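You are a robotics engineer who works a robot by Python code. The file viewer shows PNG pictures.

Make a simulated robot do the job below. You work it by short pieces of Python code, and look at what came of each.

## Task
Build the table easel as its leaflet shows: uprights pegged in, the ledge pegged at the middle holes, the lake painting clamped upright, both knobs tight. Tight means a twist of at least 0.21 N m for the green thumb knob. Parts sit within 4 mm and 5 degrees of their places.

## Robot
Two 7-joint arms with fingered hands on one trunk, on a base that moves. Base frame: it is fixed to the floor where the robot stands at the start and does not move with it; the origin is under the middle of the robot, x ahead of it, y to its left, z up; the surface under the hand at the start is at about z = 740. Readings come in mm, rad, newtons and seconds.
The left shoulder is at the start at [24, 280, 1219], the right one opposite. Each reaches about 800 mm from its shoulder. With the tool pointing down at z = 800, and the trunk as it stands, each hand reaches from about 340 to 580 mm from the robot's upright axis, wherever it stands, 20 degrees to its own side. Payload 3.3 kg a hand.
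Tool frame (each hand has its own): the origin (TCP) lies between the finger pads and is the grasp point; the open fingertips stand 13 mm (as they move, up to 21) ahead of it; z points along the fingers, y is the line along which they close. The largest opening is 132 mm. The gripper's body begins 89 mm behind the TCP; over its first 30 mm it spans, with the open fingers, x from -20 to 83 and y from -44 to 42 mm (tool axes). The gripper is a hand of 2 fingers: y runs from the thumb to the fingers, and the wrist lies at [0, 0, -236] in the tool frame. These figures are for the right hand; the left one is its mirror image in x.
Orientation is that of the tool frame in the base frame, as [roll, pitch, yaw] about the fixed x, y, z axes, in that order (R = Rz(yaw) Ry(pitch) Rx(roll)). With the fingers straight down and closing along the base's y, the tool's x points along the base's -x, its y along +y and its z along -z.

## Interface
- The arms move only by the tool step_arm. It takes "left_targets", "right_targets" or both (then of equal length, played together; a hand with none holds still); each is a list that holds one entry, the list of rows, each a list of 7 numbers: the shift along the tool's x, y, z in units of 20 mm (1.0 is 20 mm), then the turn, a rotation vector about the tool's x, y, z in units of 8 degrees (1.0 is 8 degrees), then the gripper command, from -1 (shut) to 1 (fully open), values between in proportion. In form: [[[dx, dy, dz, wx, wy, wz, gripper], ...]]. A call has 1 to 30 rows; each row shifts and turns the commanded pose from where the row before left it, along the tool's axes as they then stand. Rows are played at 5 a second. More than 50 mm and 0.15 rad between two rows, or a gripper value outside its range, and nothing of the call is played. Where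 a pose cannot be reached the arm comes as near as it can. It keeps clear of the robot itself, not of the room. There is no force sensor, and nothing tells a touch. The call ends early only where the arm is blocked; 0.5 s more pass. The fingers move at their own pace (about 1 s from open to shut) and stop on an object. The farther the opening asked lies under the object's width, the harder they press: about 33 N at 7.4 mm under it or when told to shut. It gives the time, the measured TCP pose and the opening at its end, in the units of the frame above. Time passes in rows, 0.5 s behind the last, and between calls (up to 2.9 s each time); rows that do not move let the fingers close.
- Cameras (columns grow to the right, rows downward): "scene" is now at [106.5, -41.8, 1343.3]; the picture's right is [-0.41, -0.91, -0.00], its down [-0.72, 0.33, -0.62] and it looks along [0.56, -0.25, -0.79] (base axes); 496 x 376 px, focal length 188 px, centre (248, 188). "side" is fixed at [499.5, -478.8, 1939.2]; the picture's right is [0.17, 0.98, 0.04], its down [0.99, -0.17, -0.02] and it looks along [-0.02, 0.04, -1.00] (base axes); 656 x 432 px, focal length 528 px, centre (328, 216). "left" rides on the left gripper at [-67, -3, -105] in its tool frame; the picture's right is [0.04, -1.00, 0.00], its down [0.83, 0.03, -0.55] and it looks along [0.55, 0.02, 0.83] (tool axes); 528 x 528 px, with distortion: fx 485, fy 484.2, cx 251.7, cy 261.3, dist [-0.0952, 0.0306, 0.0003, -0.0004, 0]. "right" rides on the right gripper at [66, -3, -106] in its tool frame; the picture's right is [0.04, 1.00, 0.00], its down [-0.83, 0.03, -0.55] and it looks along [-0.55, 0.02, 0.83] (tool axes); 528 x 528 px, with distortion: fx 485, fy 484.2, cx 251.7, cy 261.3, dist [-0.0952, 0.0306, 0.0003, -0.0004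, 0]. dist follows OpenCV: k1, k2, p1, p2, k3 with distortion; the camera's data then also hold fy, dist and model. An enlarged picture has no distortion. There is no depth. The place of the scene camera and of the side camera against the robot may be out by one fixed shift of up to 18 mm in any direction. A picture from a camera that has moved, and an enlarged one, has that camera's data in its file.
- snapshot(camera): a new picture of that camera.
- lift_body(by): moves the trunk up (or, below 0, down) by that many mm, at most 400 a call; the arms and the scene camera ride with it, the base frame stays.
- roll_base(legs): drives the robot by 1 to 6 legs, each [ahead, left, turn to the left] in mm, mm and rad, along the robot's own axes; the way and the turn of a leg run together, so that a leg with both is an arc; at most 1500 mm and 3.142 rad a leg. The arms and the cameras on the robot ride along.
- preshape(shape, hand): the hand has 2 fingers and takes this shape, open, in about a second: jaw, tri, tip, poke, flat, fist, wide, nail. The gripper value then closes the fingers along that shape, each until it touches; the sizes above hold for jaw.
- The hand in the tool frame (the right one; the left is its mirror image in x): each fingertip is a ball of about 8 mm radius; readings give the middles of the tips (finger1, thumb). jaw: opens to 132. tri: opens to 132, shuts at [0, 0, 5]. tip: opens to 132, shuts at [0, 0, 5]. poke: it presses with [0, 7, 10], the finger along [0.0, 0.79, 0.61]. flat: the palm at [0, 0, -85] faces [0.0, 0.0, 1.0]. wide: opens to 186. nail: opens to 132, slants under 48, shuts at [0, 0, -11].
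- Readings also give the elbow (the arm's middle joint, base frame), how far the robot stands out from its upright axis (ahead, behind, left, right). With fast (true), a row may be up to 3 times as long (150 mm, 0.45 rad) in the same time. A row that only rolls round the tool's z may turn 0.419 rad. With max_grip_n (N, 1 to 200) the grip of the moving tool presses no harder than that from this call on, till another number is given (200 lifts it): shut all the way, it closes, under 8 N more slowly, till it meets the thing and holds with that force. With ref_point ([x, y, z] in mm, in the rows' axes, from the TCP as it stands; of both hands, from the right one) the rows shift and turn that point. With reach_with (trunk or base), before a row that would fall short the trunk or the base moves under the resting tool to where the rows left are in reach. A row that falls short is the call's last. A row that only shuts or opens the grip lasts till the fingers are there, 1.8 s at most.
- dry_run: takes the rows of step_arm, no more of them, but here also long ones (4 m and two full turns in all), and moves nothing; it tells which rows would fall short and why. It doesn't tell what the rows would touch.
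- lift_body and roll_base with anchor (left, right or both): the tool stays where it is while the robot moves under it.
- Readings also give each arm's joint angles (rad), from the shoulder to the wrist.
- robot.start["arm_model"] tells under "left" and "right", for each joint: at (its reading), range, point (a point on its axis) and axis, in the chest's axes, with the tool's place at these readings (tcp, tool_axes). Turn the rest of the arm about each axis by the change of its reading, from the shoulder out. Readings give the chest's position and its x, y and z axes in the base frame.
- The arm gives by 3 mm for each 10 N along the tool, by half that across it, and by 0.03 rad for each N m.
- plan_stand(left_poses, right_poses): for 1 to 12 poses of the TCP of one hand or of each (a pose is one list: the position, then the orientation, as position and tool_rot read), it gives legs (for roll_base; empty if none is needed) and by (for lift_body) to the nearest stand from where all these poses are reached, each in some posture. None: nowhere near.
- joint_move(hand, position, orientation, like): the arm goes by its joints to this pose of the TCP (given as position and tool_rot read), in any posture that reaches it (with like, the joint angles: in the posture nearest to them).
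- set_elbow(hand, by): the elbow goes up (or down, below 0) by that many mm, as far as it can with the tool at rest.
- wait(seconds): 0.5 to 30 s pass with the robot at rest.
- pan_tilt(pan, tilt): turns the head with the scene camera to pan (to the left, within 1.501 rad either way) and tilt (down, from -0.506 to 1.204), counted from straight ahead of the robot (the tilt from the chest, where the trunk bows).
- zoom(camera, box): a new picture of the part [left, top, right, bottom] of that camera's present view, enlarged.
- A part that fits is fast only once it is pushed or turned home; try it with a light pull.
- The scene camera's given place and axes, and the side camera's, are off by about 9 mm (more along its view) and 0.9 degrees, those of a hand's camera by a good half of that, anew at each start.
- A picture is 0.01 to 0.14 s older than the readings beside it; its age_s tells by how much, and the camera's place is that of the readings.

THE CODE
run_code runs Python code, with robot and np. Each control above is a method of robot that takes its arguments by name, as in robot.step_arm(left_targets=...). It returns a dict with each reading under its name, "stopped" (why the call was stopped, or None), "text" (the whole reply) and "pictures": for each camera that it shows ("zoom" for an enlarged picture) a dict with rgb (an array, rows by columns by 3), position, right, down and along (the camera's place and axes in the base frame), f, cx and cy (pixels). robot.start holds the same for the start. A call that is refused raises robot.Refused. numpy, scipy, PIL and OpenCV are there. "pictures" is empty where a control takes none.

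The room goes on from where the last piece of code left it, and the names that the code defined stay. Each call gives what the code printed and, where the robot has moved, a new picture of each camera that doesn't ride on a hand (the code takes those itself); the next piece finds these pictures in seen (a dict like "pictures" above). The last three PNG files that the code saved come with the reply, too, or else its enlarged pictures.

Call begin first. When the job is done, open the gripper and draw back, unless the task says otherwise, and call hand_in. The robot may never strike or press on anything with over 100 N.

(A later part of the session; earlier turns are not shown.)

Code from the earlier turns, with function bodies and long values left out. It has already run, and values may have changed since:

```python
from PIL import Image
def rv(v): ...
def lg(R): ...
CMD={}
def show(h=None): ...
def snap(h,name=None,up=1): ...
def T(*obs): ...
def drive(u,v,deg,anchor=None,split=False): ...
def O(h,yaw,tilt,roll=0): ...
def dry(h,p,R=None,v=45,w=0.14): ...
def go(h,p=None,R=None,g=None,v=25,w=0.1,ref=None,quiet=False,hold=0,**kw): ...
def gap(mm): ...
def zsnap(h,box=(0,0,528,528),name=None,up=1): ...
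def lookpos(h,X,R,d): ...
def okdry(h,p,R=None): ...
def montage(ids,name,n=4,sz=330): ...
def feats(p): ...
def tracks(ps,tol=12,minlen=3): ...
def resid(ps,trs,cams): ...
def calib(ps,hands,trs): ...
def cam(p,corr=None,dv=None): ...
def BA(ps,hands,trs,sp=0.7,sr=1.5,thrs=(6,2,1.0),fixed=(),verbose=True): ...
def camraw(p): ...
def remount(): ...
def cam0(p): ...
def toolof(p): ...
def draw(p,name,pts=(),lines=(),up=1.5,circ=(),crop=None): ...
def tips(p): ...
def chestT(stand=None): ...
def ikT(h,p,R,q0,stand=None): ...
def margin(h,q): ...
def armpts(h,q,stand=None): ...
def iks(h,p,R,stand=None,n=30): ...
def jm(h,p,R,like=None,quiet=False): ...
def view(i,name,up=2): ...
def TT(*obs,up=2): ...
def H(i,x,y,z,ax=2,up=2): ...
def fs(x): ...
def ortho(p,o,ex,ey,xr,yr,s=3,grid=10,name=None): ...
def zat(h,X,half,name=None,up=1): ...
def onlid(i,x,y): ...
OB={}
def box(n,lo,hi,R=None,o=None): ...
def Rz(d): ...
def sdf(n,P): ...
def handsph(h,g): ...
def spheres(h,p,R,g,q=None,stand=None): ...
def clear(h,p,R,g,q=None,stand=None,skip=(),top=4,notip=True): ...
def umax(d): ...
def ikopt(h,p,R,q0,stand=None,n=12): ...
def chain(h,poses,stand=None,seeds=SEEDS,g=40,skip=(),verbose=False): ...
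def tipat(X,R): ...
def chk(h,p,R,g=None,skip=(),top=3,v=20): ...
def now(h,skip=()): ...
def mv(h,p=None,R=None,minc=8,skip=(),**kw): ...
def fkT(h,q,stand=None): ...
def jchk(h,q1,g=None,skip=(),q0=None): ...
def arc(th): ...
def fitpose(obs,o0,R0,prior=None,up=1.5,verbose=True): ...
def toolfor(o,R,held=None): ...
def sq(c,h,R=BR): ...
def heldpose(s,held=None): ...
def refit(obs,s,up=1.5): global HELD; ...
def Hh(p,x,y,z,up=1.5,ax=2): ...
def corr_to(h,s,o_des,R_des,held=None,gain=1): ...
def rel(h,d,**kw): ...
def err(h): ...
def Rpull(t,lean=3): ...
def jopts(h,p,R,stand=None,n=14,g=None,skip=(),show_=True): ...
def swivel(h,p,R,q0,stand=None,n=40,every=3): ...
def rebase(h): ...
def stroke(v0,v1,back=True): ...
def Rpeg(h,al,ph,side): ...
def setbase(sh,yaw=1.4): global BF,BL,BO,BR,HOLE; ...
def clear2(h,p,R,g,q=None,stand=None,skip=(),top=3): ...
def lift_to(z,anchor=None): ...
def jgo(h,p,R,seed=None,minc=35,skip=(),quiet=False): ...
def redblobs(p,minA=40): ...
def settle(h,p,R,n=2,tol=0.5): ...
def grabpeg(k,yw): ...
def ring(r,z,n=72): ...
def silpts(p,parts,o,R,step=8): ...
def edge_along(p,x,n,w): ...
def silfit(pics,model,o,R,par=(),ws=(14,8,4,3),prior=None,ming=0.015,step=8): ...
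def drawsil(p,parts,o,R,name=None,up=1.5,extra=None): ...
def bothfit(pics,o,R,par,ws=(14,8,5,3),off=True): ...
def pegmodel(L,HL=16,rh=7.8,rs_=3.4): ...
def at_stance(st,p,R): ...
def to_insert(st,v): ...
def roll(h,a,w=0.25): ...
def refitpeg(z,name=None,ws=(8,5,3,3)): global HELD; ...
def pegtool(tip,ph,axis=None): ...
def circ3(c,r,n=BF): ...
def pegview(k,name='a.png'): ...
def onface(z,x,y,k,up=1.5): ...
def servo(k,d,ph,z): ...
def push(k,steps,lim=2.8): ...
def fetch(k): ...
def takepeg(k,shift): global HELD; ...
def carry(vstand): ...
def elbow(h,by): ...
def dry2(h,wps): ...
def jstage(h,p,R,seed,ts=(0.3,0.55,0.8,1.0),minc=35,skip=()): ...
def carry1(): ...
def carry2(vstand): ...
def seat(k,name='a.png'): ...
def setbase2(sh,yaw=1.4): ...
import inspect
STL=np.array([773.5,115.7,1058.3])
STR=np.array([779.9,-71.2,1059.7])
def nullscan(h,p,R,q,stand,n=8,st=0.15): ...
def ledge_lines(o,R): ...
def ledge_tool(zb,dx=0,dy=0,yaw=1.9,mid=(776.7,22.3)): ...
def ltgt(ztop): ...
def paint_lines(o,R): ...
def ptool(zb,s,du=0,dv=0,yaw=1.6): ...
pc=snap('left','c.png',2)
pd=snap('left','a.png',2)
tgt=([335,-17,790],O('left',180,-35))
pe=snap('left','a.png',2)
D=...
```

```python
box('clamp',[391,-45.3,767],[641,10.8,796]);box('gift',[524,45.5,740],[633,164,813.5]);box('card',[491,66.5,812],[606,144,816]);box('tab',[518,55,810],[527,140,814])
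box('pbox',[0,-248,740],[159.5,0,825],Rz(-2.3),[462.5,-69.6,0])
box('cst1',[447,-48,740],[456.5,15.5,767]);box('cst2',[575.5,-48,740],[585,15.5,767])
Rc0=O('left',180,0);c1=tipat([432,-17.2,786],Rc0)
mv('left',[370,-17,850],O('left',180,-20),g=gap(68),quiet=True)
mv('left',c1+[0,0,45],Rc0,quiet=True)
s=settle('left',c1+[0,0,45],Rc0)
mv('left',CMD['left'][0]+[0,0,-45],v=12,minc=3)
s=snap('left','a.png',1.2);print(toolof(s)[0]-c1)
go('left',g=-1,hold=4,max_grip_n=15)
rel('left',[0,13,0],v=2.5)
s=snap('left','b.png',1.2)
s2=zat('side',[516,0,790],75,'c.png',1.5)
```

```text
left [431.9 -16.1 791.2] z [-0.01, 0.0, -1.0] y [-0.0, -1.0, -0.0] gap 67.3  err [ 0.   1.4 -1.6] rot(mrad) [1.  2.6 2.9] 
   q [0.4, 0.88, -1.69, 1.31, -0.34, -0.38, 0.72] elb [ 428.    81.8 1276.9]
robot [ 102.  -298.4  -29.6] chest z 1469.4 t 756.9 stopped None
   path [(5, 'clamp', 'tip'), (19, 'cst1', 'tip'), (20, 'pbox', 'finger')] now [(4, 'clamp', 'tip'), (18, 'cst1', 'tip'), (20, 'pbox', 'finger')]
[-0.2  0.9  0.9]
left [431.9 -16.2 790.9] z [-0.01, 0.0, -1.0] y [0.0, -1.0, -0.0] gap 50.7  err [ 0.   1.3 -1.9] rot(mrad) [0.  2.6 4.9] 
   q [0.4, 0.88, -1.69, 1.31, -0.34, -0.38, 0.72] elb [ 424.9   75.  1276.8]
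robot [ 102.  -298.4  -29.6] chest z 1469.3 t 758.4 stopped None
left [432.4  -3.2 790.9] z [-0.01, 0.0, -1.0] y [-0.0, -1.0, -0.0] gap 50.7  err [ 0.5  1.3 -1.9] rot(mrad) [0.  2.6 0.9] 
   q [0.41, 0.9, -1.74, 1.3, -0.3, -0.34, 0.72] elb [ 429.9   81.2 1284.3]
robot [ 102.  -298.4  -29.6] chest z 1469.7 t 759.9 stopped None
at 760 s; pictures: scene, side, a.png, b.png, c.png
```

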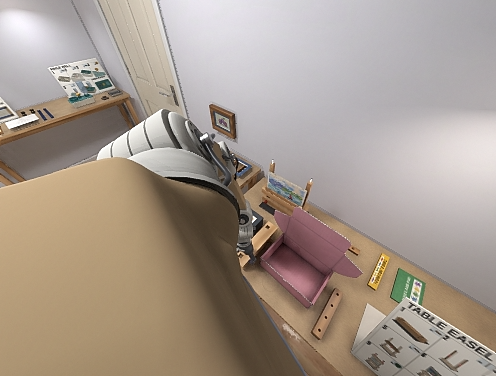

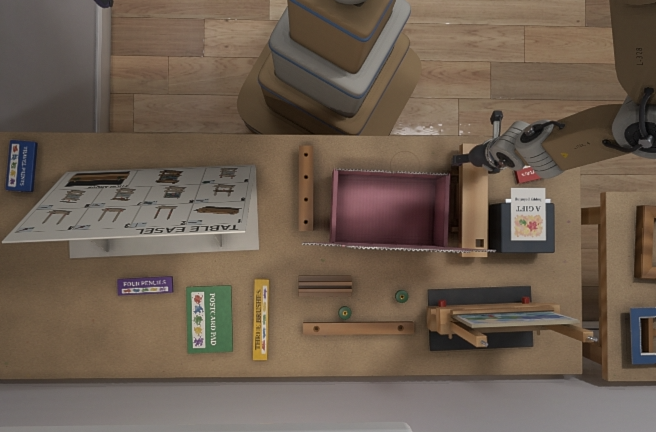

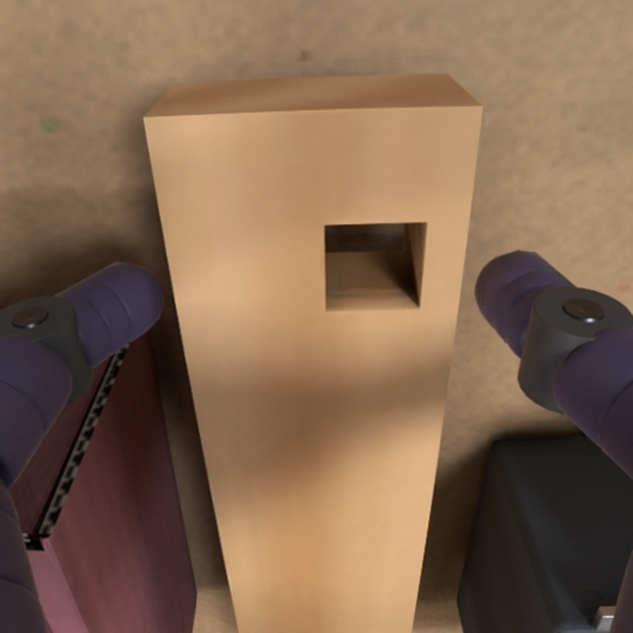

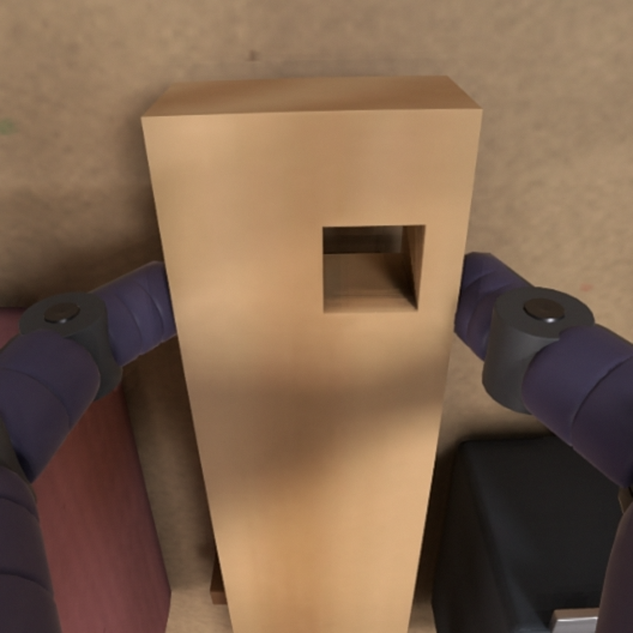

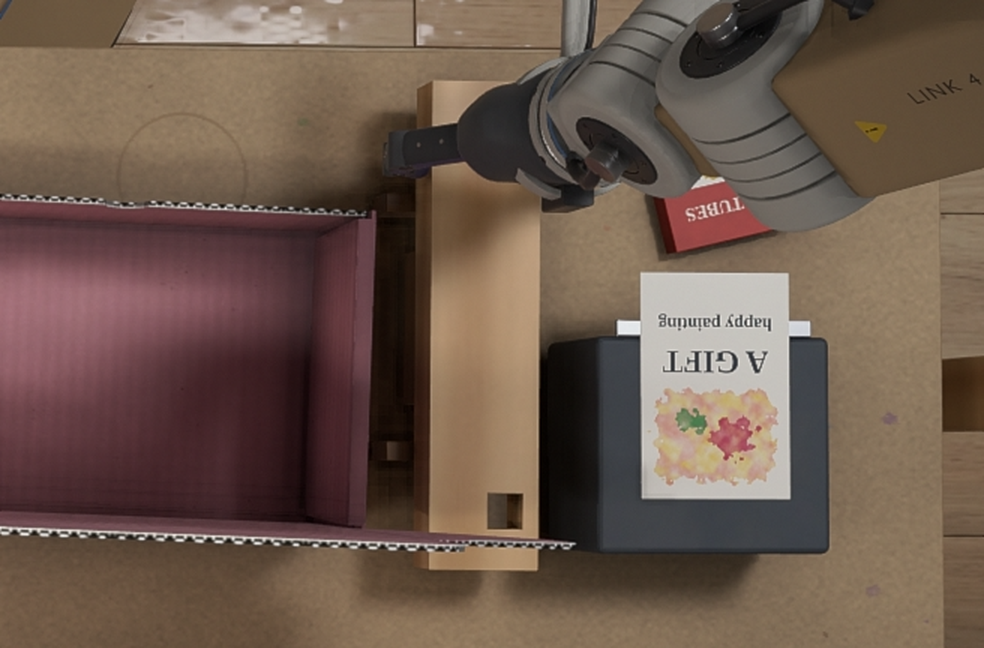

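```python
go('left',g=gap(66),hold=3,quiet=True)
box('clamp',[391,-32,767],[641,24,796])
rel('left',[0,0,45],v=12,quiet=True)
Rc0=O('left',180,0);c2=tipat([513,-4,789],Rc0)
mv('left',c2+[0,0,50],Rc0,minc=3,quiet=True)
s=settle('left',c2+[0,0,50],Rc0)
def clamp_lines(o,R):
    f=lambda P:[o+R@np.array(p,float) for p in P]
    L=[f([(-28,-125,z),(28,-125,z),(28,125,z),(-28,125,z),(-28,-125,z)]) for z in(0,-28)]
    for y in(-95,95): L.append(f([(11.2+a*9.3,y+b*9.3,0) for a,b in((1,1),(1,-1),(-1,-1),(-1,1),(1,1))]))
    return L
CO0=np.array([516,-4,795.8]);CR0=Rz(90)
draw(s,'a.png',lines=clamp_lines(CO0,CR0),up=2)
print(chk('left',c2,Rc0,top=6),toolof(s)[0],s['id'])
```

```text
[(1, 'tab', 'finger'), (2, 'gift', 'finger'), (3, 'pbox', 'finger'), (5, 'clamp', 'tip'), (10, 'card', 'finger'), (49, 'table', 'finger')] [513.   -2.1 843.6] 377
at 765 s; pictures: scene, side, a.png
```

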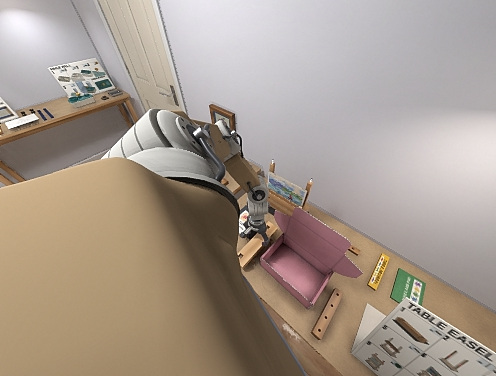

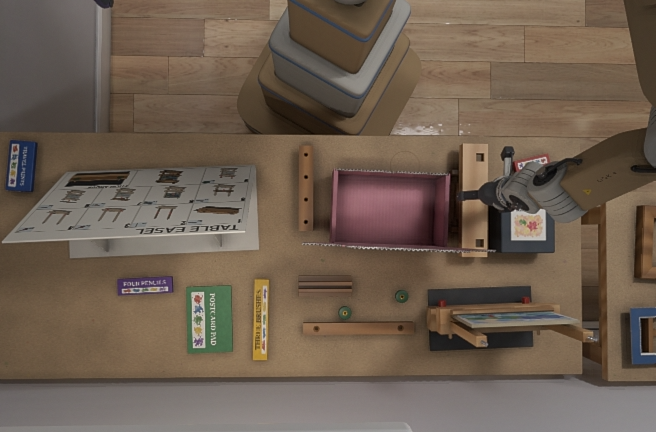

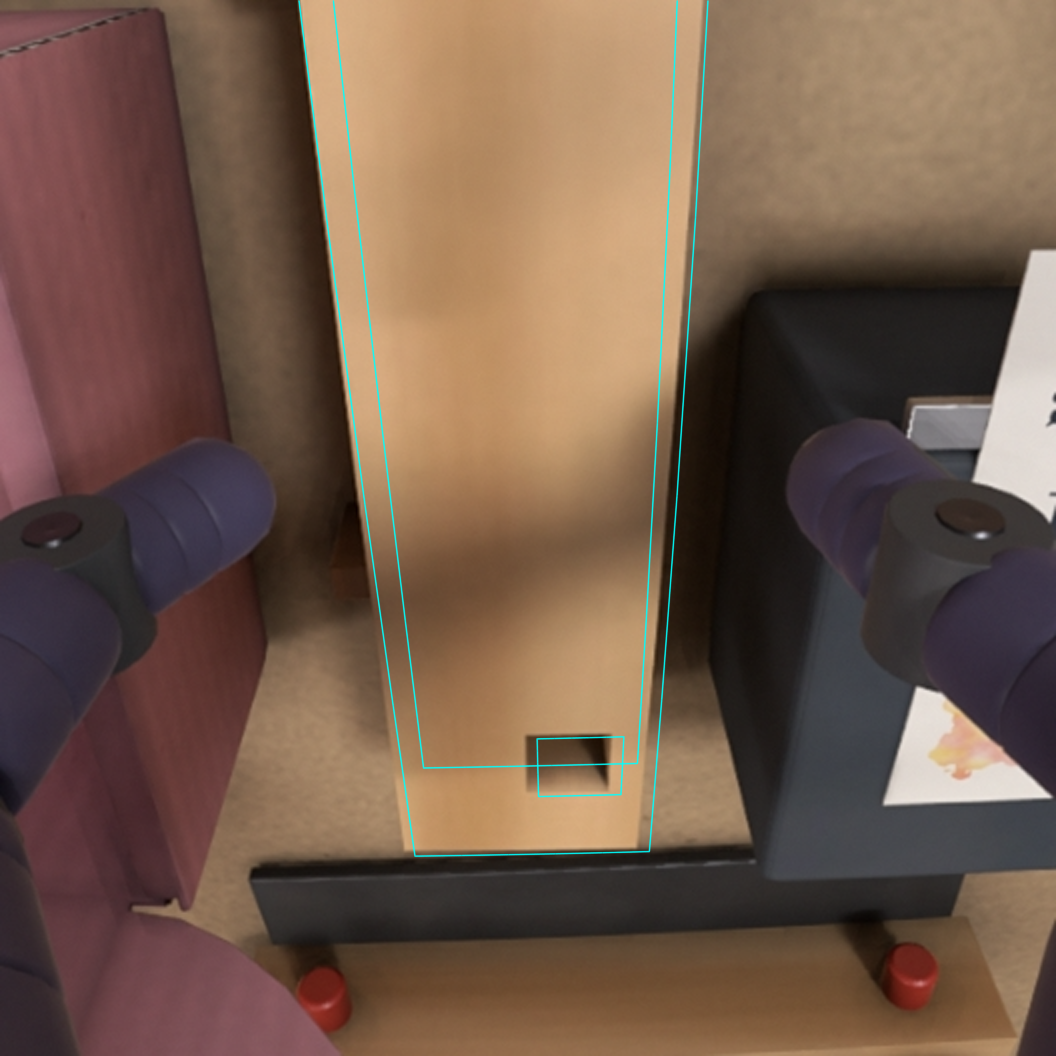

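```python
print(H(377,404,851,795.8),H(377,637,848,795.8),H(377,301,0,795.8),H(377,706,0,795.8))
CO0=np.array([515.6,-5.0,795.8]);CR0=Rz(89.0)
box('clamp',[-28,-125,-28],[28,125,0],CR0,CO0)
Rc0=O('left',179,-10);c2=tipat([512.5,-4.9,789.5],Rc0)
go('left',g=gap(62),quiet=True)
mv('left',c2+[0,0,25],Rc0,minc=2,quiet=True)
s=settle('left',c2+[0,0,25],Rc0,n=3);print(toolof(s)[0]-c2)
print(chk('left',c2,Rc0,top=6))
draw(s,'a.png',lines=clamp_lines(CO0,CR0),up=1.5);
```

```text
[639.2 -34.3 795.8] [639.7  21.1 795.8] [458.9 -31.6 795.8] [460.9  23.8 795.8]
[-0.1  0.  25.3]
[(3, 'clamp', 'tip'), (3, 'pbox', 'finger'), (5, 'tab', 'finger'), (6, 'gift', 'finger'), (11, 'card', 'finger'), (50, 'table', 'finger')]
at 767 s; pictures: scene, side, a.png
```

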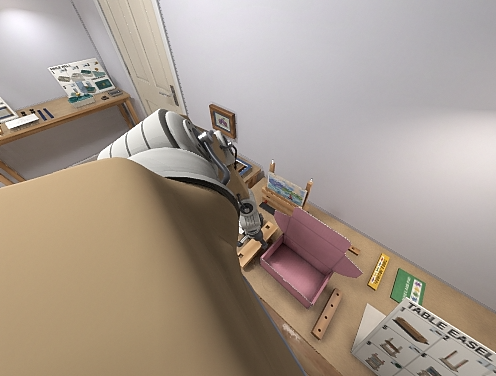

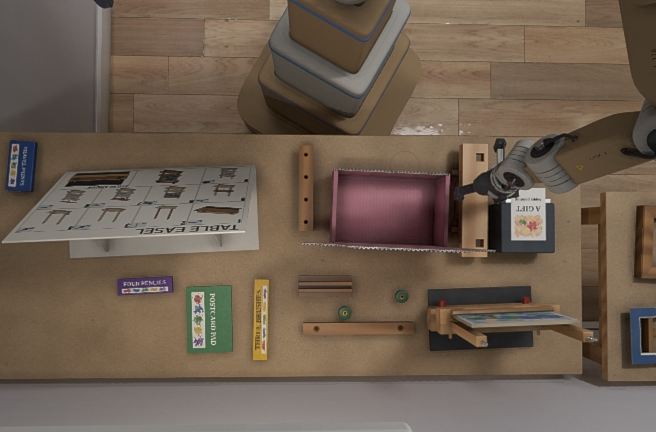

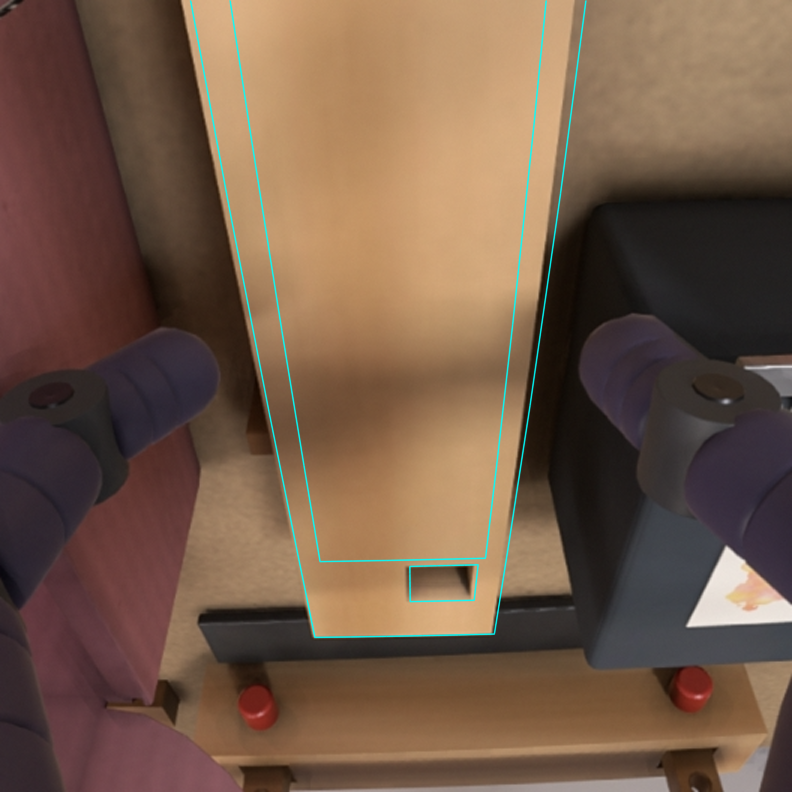

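```python
ref=zat('side',[516,-40,810],30)
rel('left',[0,-0.5,-13],v=5,quiet=True);print(err('left'))
rel('left',[0,0,-12],v=4,quiet=True);print(err('left'))
s=snap('left','a.png',1.5);print(toolof(s)[0]-c2)
s2=zat('side',[516,-40,810],30,'b.png',1.5)
print(np.abs(s2['rgb'][:,:200].astype(float)-ref['rgb'][:,:200]).mean())
```

```text
[ 0.5  1.4 -2.   5.3 -2.8 -1.5]
[ 0.4  1.6 -1.9  3.3 -4.8 -1.8]
[ 0.8  0.2 -1. ]
2.0156404320987655
at 769 s; pictures: scene, side, a.png, b.png
```

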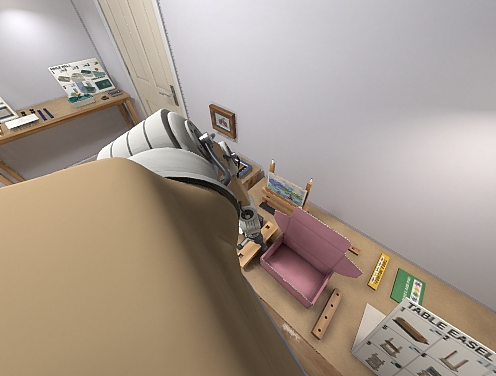

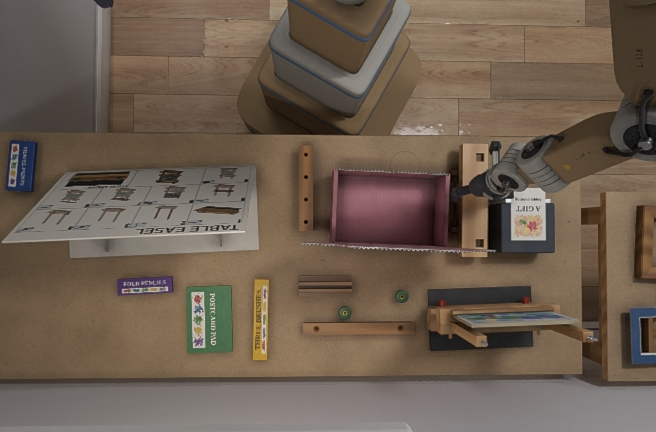

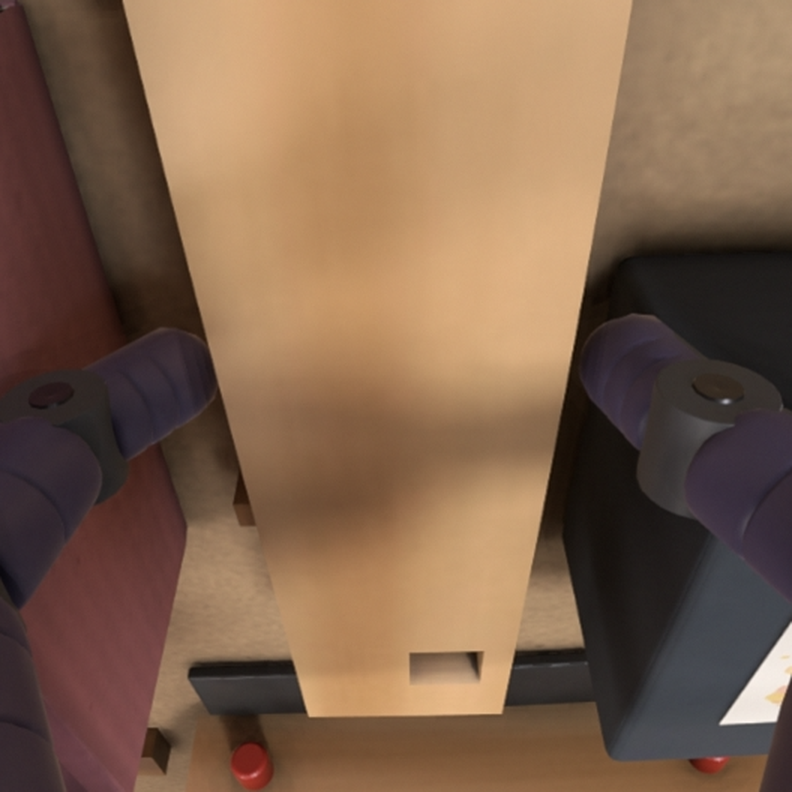

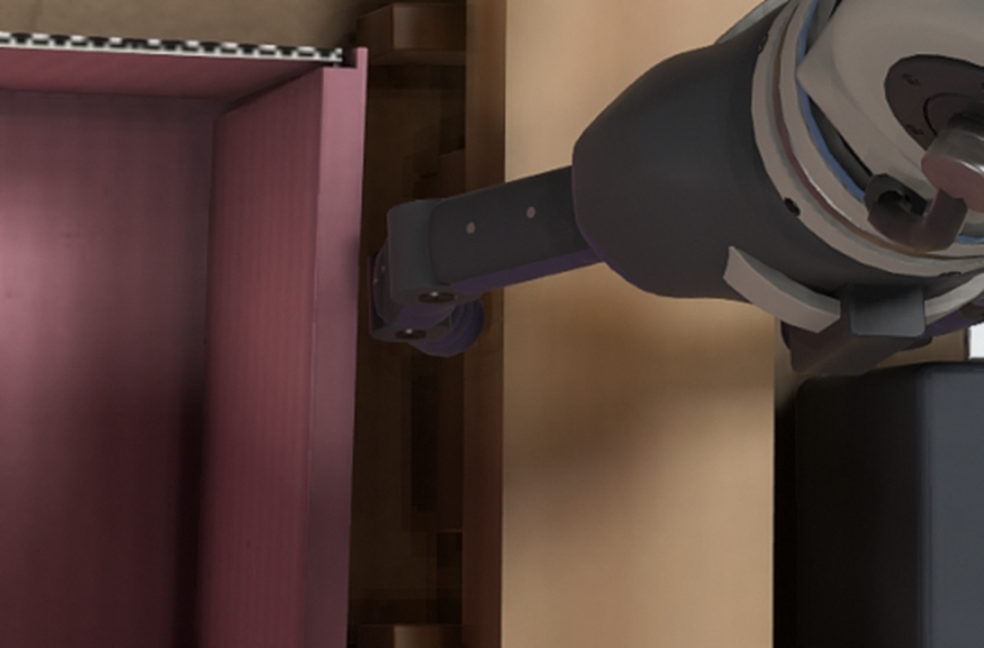

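```python
go('left',g=-1,hold=4,max_grip_n=30)
s0=snap('left');tp,tR=toolof(s0);CO0=np.array([515.6,-5.5,795.8]);CR0=Rz(89.3)
HELD=(tR.T@(CO0-tp),tR.T@CR0);del OB['clamp']
rel('left',[0,0,12],v=4,quiet=True);print(err('left'))
rel('left',[0,0,24],v=6,quiet=True);print(err('left'))
s=snap('left');o,R=heldpose(s);draw(s,'a.png',lines=clamp_lines(o,R),up=1.5)
s2=zat('side',[516,0,820],75);draw(s2,'b.png',lines=clamp_lines(o,R),up=1.5);
```

```text
left [512.3  -4.3 793.7] z [0.18, -0.0, -0.98] y [-0.02, -1.0, -0.0] gap 49.6  err [ 0.7  1.7 -1.6] rot(mrad) [ 5.3 -4.8 -1.5] 
   q [0.42, 0.89, -1.68, 1.19, -0.2, -0.37, 0.61] elb [ 431.    74.3 1283.4]
robot [ 102.  -298.4  -29.6] chest z 1469.8 t 771.7 stopped None
[ 0.7  1.2 -0.9  5.3 -4.8 -1.5]
[ 1.1  1.6 -0.2  5.3 -2.8 -1.5]
at 774 s; pictures: scene, side, a.png, b.png
```

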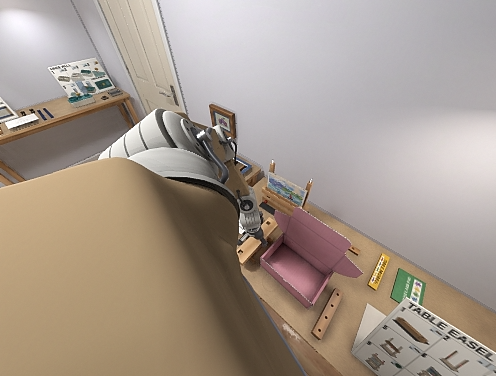

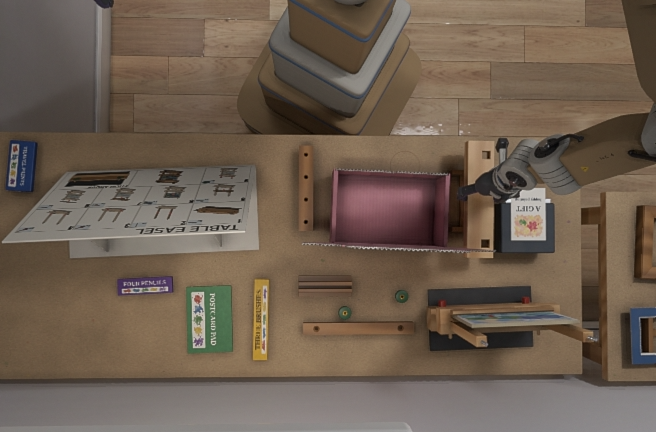

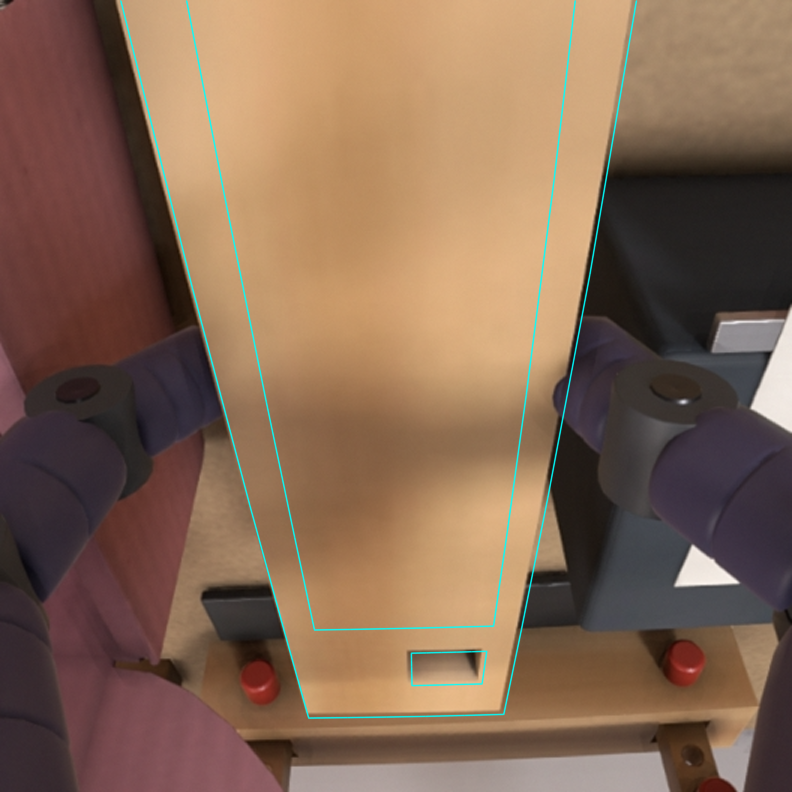

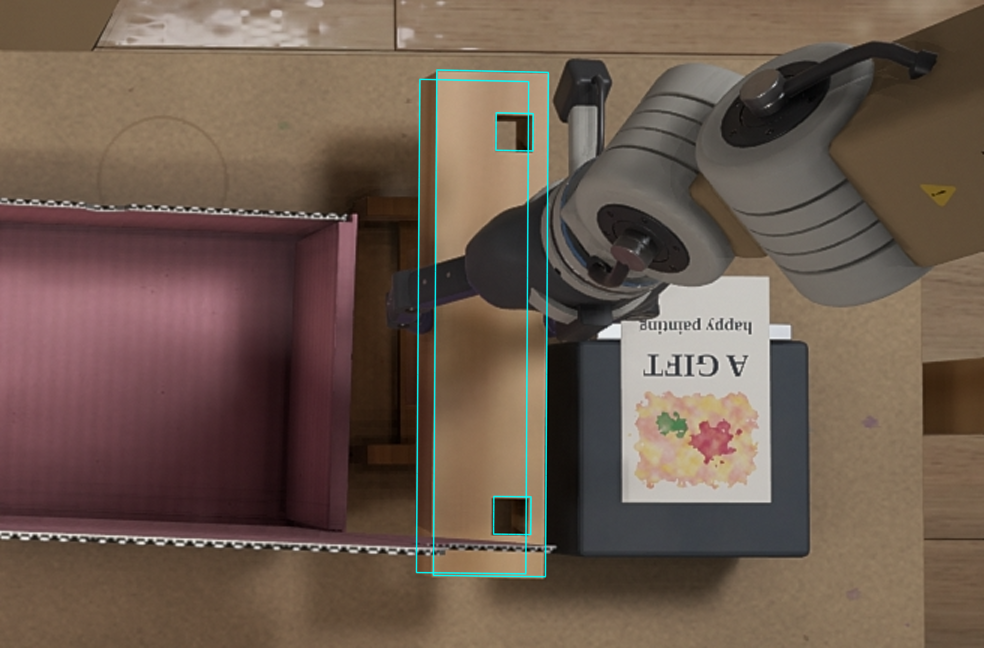

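```python
mv('left',CMD['left'][0]+[-42,0,3],v=10,minc=3,quiet=True)
mv('left',CMD['left'][0]+[0,8,60],v=12,minc=3,quiet=True)
mv('left',[480,60,960],v=18,quiet=True)
mv('left',[560,140,1020],v=18)
s=snap('left');o,R=heldpose(s)
s2=zat('side',o+[0,0,-20],75);draw(s2,'b.png',lines=clamp_lines(o,R),up=1.5);print(s2['id'],o)
```

```text
left [ 559.2  141.7 1018.5] z [0.18, -0.0, -0.98] y [-0.02, -1.0, 0.0] gap 49.6  err [-0.8  1.7 -1.5] rot(mrad) [ 3.3 -4.8 -1.8] 
   q [0.57, 1.72, -1.51, 1.77, -0.48, -0.13, 0.52] elb [ 392.5  194.9 1484. ]
robot [ 102.  -298.4  -29.6] chest z 1469.1 t 781.0 stopped None
   path [(135, 'lid', 'finger'), (139, 'card', 'tip'), (143, 'tab', 'tip')] now [(141, 'lid', 'tip'), (182, 'painting', 'tip'), (189, 'card', 'tip')]
388 [ 562.4  140.5 1020.9]
at 781 s; pictures: scene, side, b.png
```

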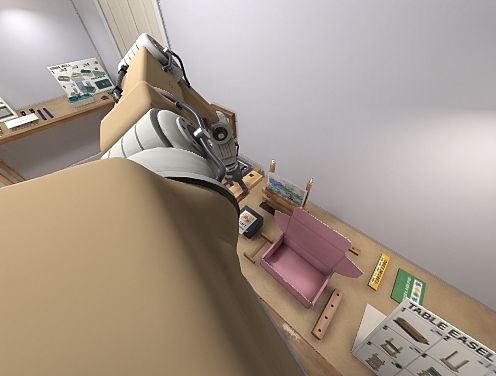

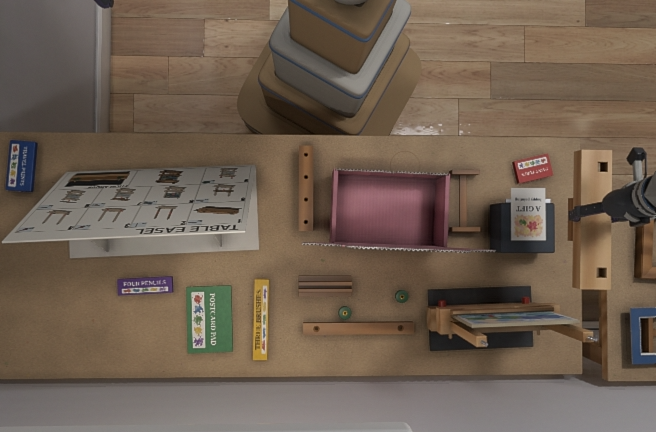

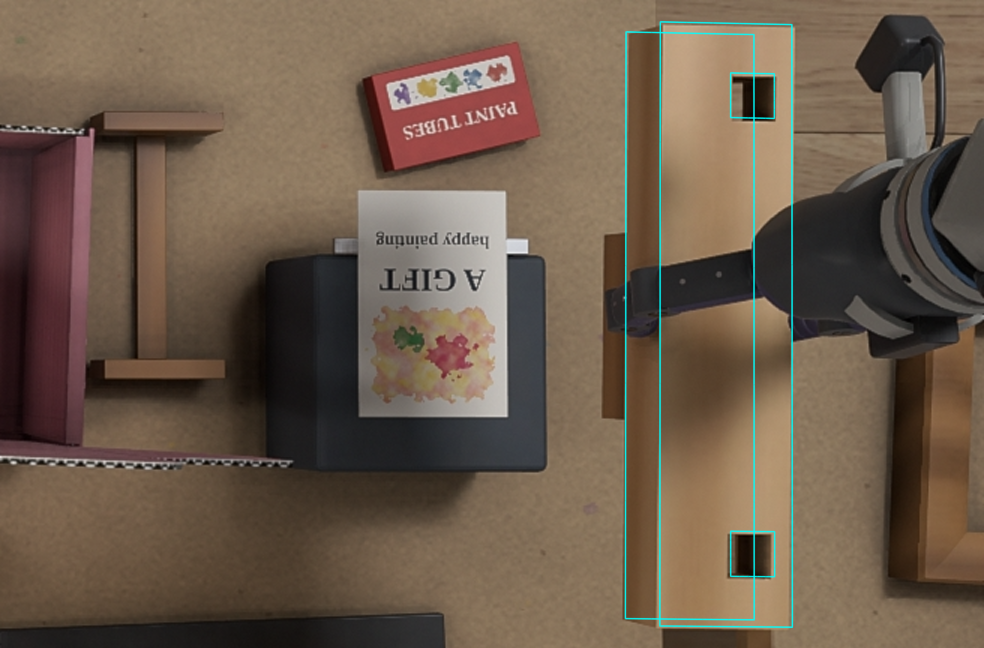

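```python
def clamp_tool(zb,dx=0,dy=0,yaw=1.6,mid=(775.5,22.3)):
    R=Rz(yaw);o=np.array([mid[0],mid[1],zb+28])+R@np.array([-11.2+dx,dy,0]);return toolfor(o,R)
p1,R1=clamp_tool(1092);print(p1)
mv('left',[660,130,p1[2]],R1,v=18,w=0.08)
drive(173,-130,-45,anchor='left');rebase('left');show('left')
print(dry2('left',[(p1,R1),clamp_tool(997)]),chk('left',p1,R1))
s=snap('left');o,R=heldpose(s);draw(s,'a.png',lines=clamp_lines(o,R),up=1.2);
```

```text
[ 765.    24.9 1117.9]
left [ 662.1  131.4 1116.6] z [0.01, -0.17, -0.99] y [-1.0, -0.02, -0.0] gap 49.2  err [ 2.1  1.4 -1.3] rot(mrad) [ 4.8 -2.2  1.1] 
   q [1.01, 1.4, -1.07, 0.91, -1.46, 0.13, -1.55] elb [ 456.3  146.4 1442.9]
robot [ 102.  -298.4  -29.6] chest z 1470.1 t 785.4 stopped None
   path [(107, 'stL', 'finger'), (117, 'upL', 'tip'), (132, 'painting', 'tip')] now [(85, 'stL', 'tip'), (97, 'upL', 'tip'), (119, 'painting', 'tip')]
left [ 660.1  136.4 1117.6] z [0.01, -0.17, -0.99] y [-1.0, -0.03, -0.0] gap 49.2  err [0.3 0.1 0.7] rot(mrad) [ 0.1 -0.9 -0.1] 
   q [0.92, 1.98, -1.48, 2.11, -0.87, 0.06, -0.62] elb [ 527.8  304.1 1526.1]
robot [ 171.  -126.6  -44.7] chest z 1471.3 t 789.8 stopped None
every row is in reach [(73, 'stL', 'tip'), (87, 'upL', 'tip'), (100, 'stR', 'tip')]
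at 790 s; pictures: scene, side, a.png
```

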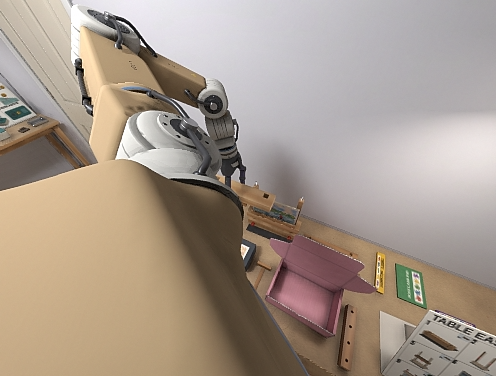

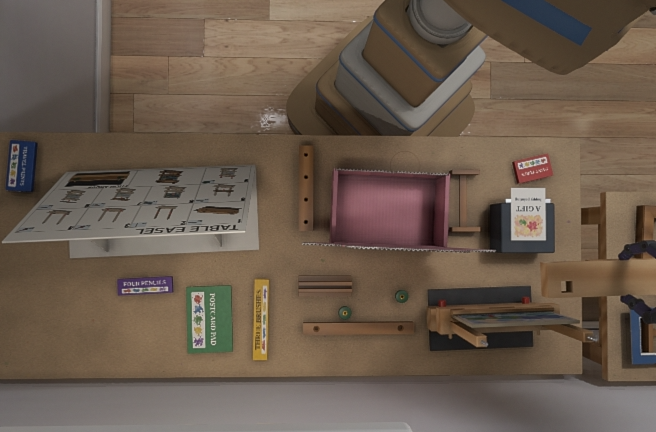

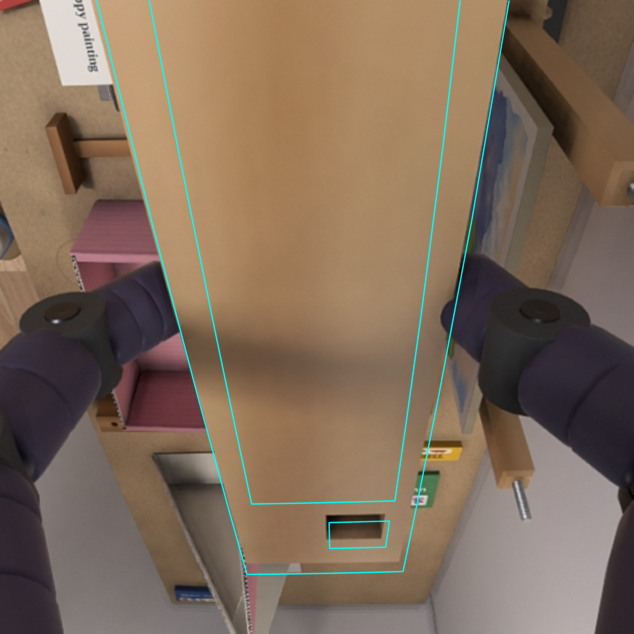

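```python
sR=zat('side',STR,12,'a.png',1);sL=zat('side',STL,12,'b.png',1)
p1,R1=clamp_tool(1090)
mv('left',p1,R1,v=18,quiet=True)
s=snap('left');o,R=heldpose(s);print(o,np.degrees(lg(R)))
sz=zsnap('left',(180,380,380,528))
ims=[draw(sR,None,pts=[STR],up=1),draw(sL,None,pts=[STL],up=1)];Image.fromarray(np.concatenate(ims,1)).save('a.png')
draw(sz,'b.png',lines=clamp_lines(o,R),up=1.5)
s2=zat('side',[765,22,1100],62);draw(s2,'c.png',lines=clamp_lines(o,R),up=1.5);
```

```text
[ 764.4   21.3 1118.1] [0.1 0.  1.5]
at 792 s; pictures: scene, side, a.png, b.png, c.png
```

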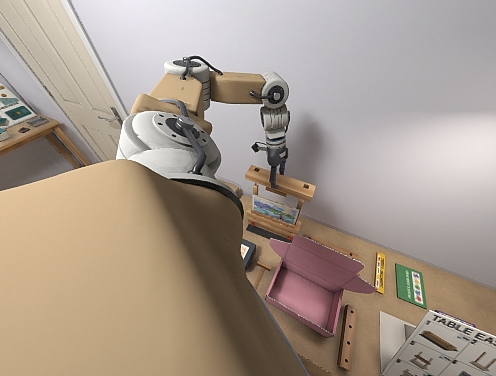

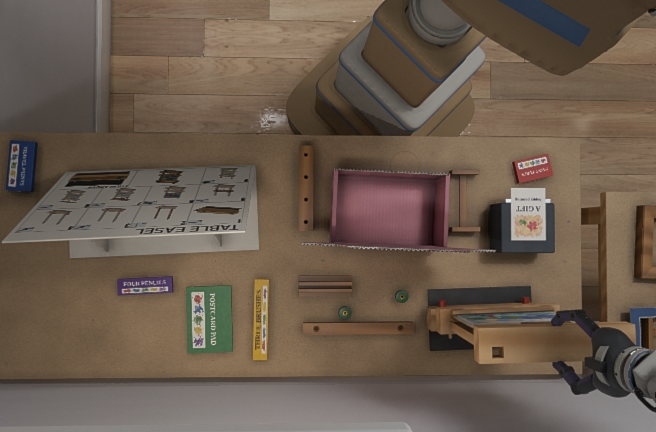

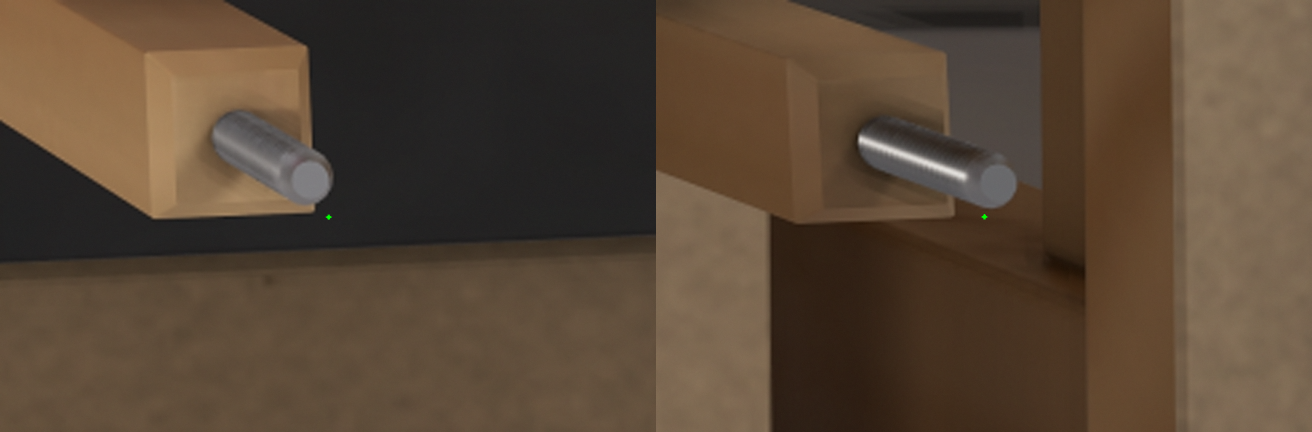

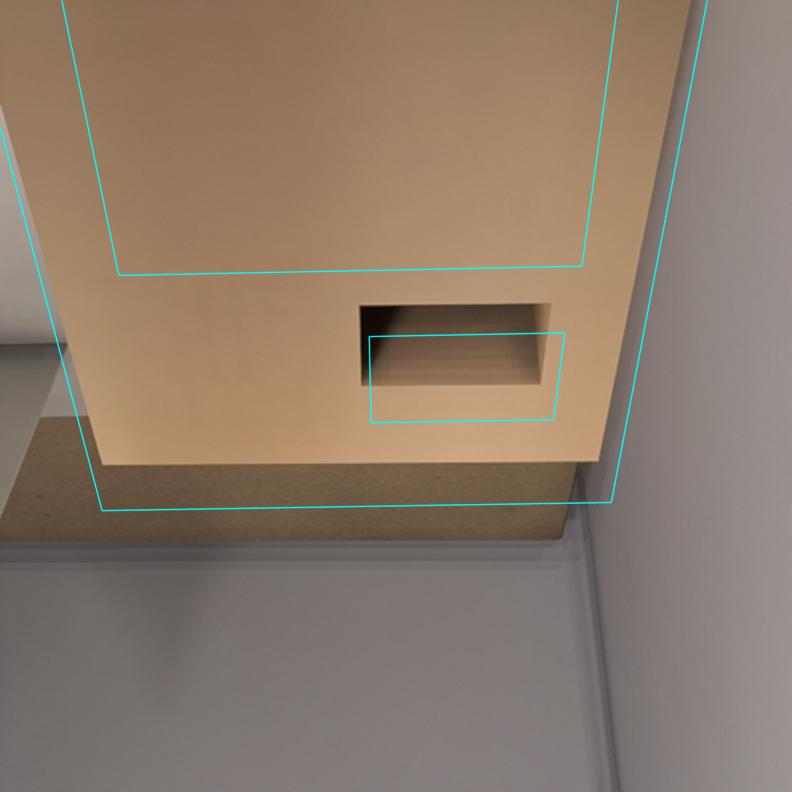

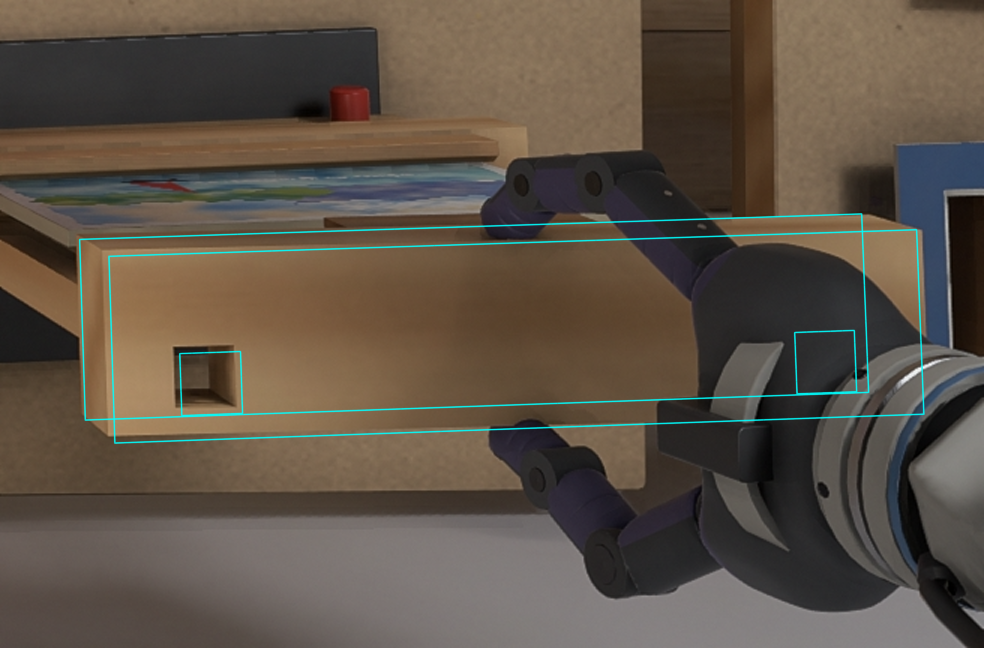

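```python
obs=[(sz,(-27.8,-125,0),102,465),(sz,(27.8,-125,0),598,461),(sz,(1.9,-85.7,0),359,305),(sz,(20.5,-85.7,0),551,303),(sz,(20.5,-104.3,0),541,385),(sz,(1.9,-104.3,0),361,386),
(s2,(-27.8,-125,0),102,251),(s2,(27.8,-125,0),108,437),(s2,(-27.8,-125,-28),79,238),(s2,(1.9,-104.3,0),173,347),(s2,(20.5,-85.7,0),236,406),(s2,(-27.8,125,0),923,230)]
o,R=refit(obs,s)
print(np.degrees(lg(R)))
print('stud tips',Hh(sR,311,181,1059,up=1),Hh(sL,998-656,184,1059,up=1))
print('tops',(Hh(sR,146,54,1031,up=1)+Hh(sR,314,211,1031,up=1))/2,(Hh(sL,786-656,59,1031,up=1)+Hh(sL,954-656,216,1031,up=1))/2)
print('holes',[o+R@np.array([11.2,y,-28]) for y in(-95,95)])
```

```text
res px [-0.9, -0.1, -0.7, 0.4, 0.3, 0.2, 0.8, 0.3, 0.4, -0.5, 0.7, -0.2, -0.2, -0.1, 0.3, -0.9, -1.9, -1.9, 0.3, 0.4, 0.7, 1.2, 0.3, -0.8]
origin [ 763.5   20.9 1118.1] rot vs base [ 2.4 -0.5  0.2]
[ 2.4 -0.6  1.6]
stud tips [ 776.3  -72.8 1059. ] [ 769.9  116.9 1059. ]
tops [ 777.1  -72.  1031. ] [ 770.6  118.2 1031. ]
holes [array([ 777.6,  -72.5, 1086.3]), array([ 772.3,  117.2, 1094.1])]
at 792 s; pictures: none, as the robot has not moved
```

```python
def ctool(zb,s,du=0,dv=0,yaw=1.96):
    R=Rz(yaw)@rv([0,np.radians(-0.4),0]);o=np.array([773.8+du,22.3+dv,zb])+R@np.array([-11.2,0,28]);return corr_to('left',s,o,R)
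go('left',*ctool(1068,s),v=10,w=0.02,quiet=True)
s=snap('left');go('left',*ctool(1041,s),v=7,quiet=True)
s=snap('left');o,R=heldpose(s);print(o,np.degrees(lg(R)),err('left'))
sz=zsnap('left',(180,380,380,528));draw(sz,'b.png',lines=clamp_lines(o,R),up=1.5)
s2=zat('side',[765,22,1060],62);draw(s2,'c.png',lines=clamp_lines(o,R),up=1.5)
sa=zat('side',[777,-72,1060],22,'a.png',1.5)
```

```text
[ 761.1   21.4 1070.2] [-0.2 -0.   2. ] [-1.1 -0.2  1.4 -2.6  3.5  2.1]
at 794 s; pictures: scene, side, b.png, c.png, a.png
```

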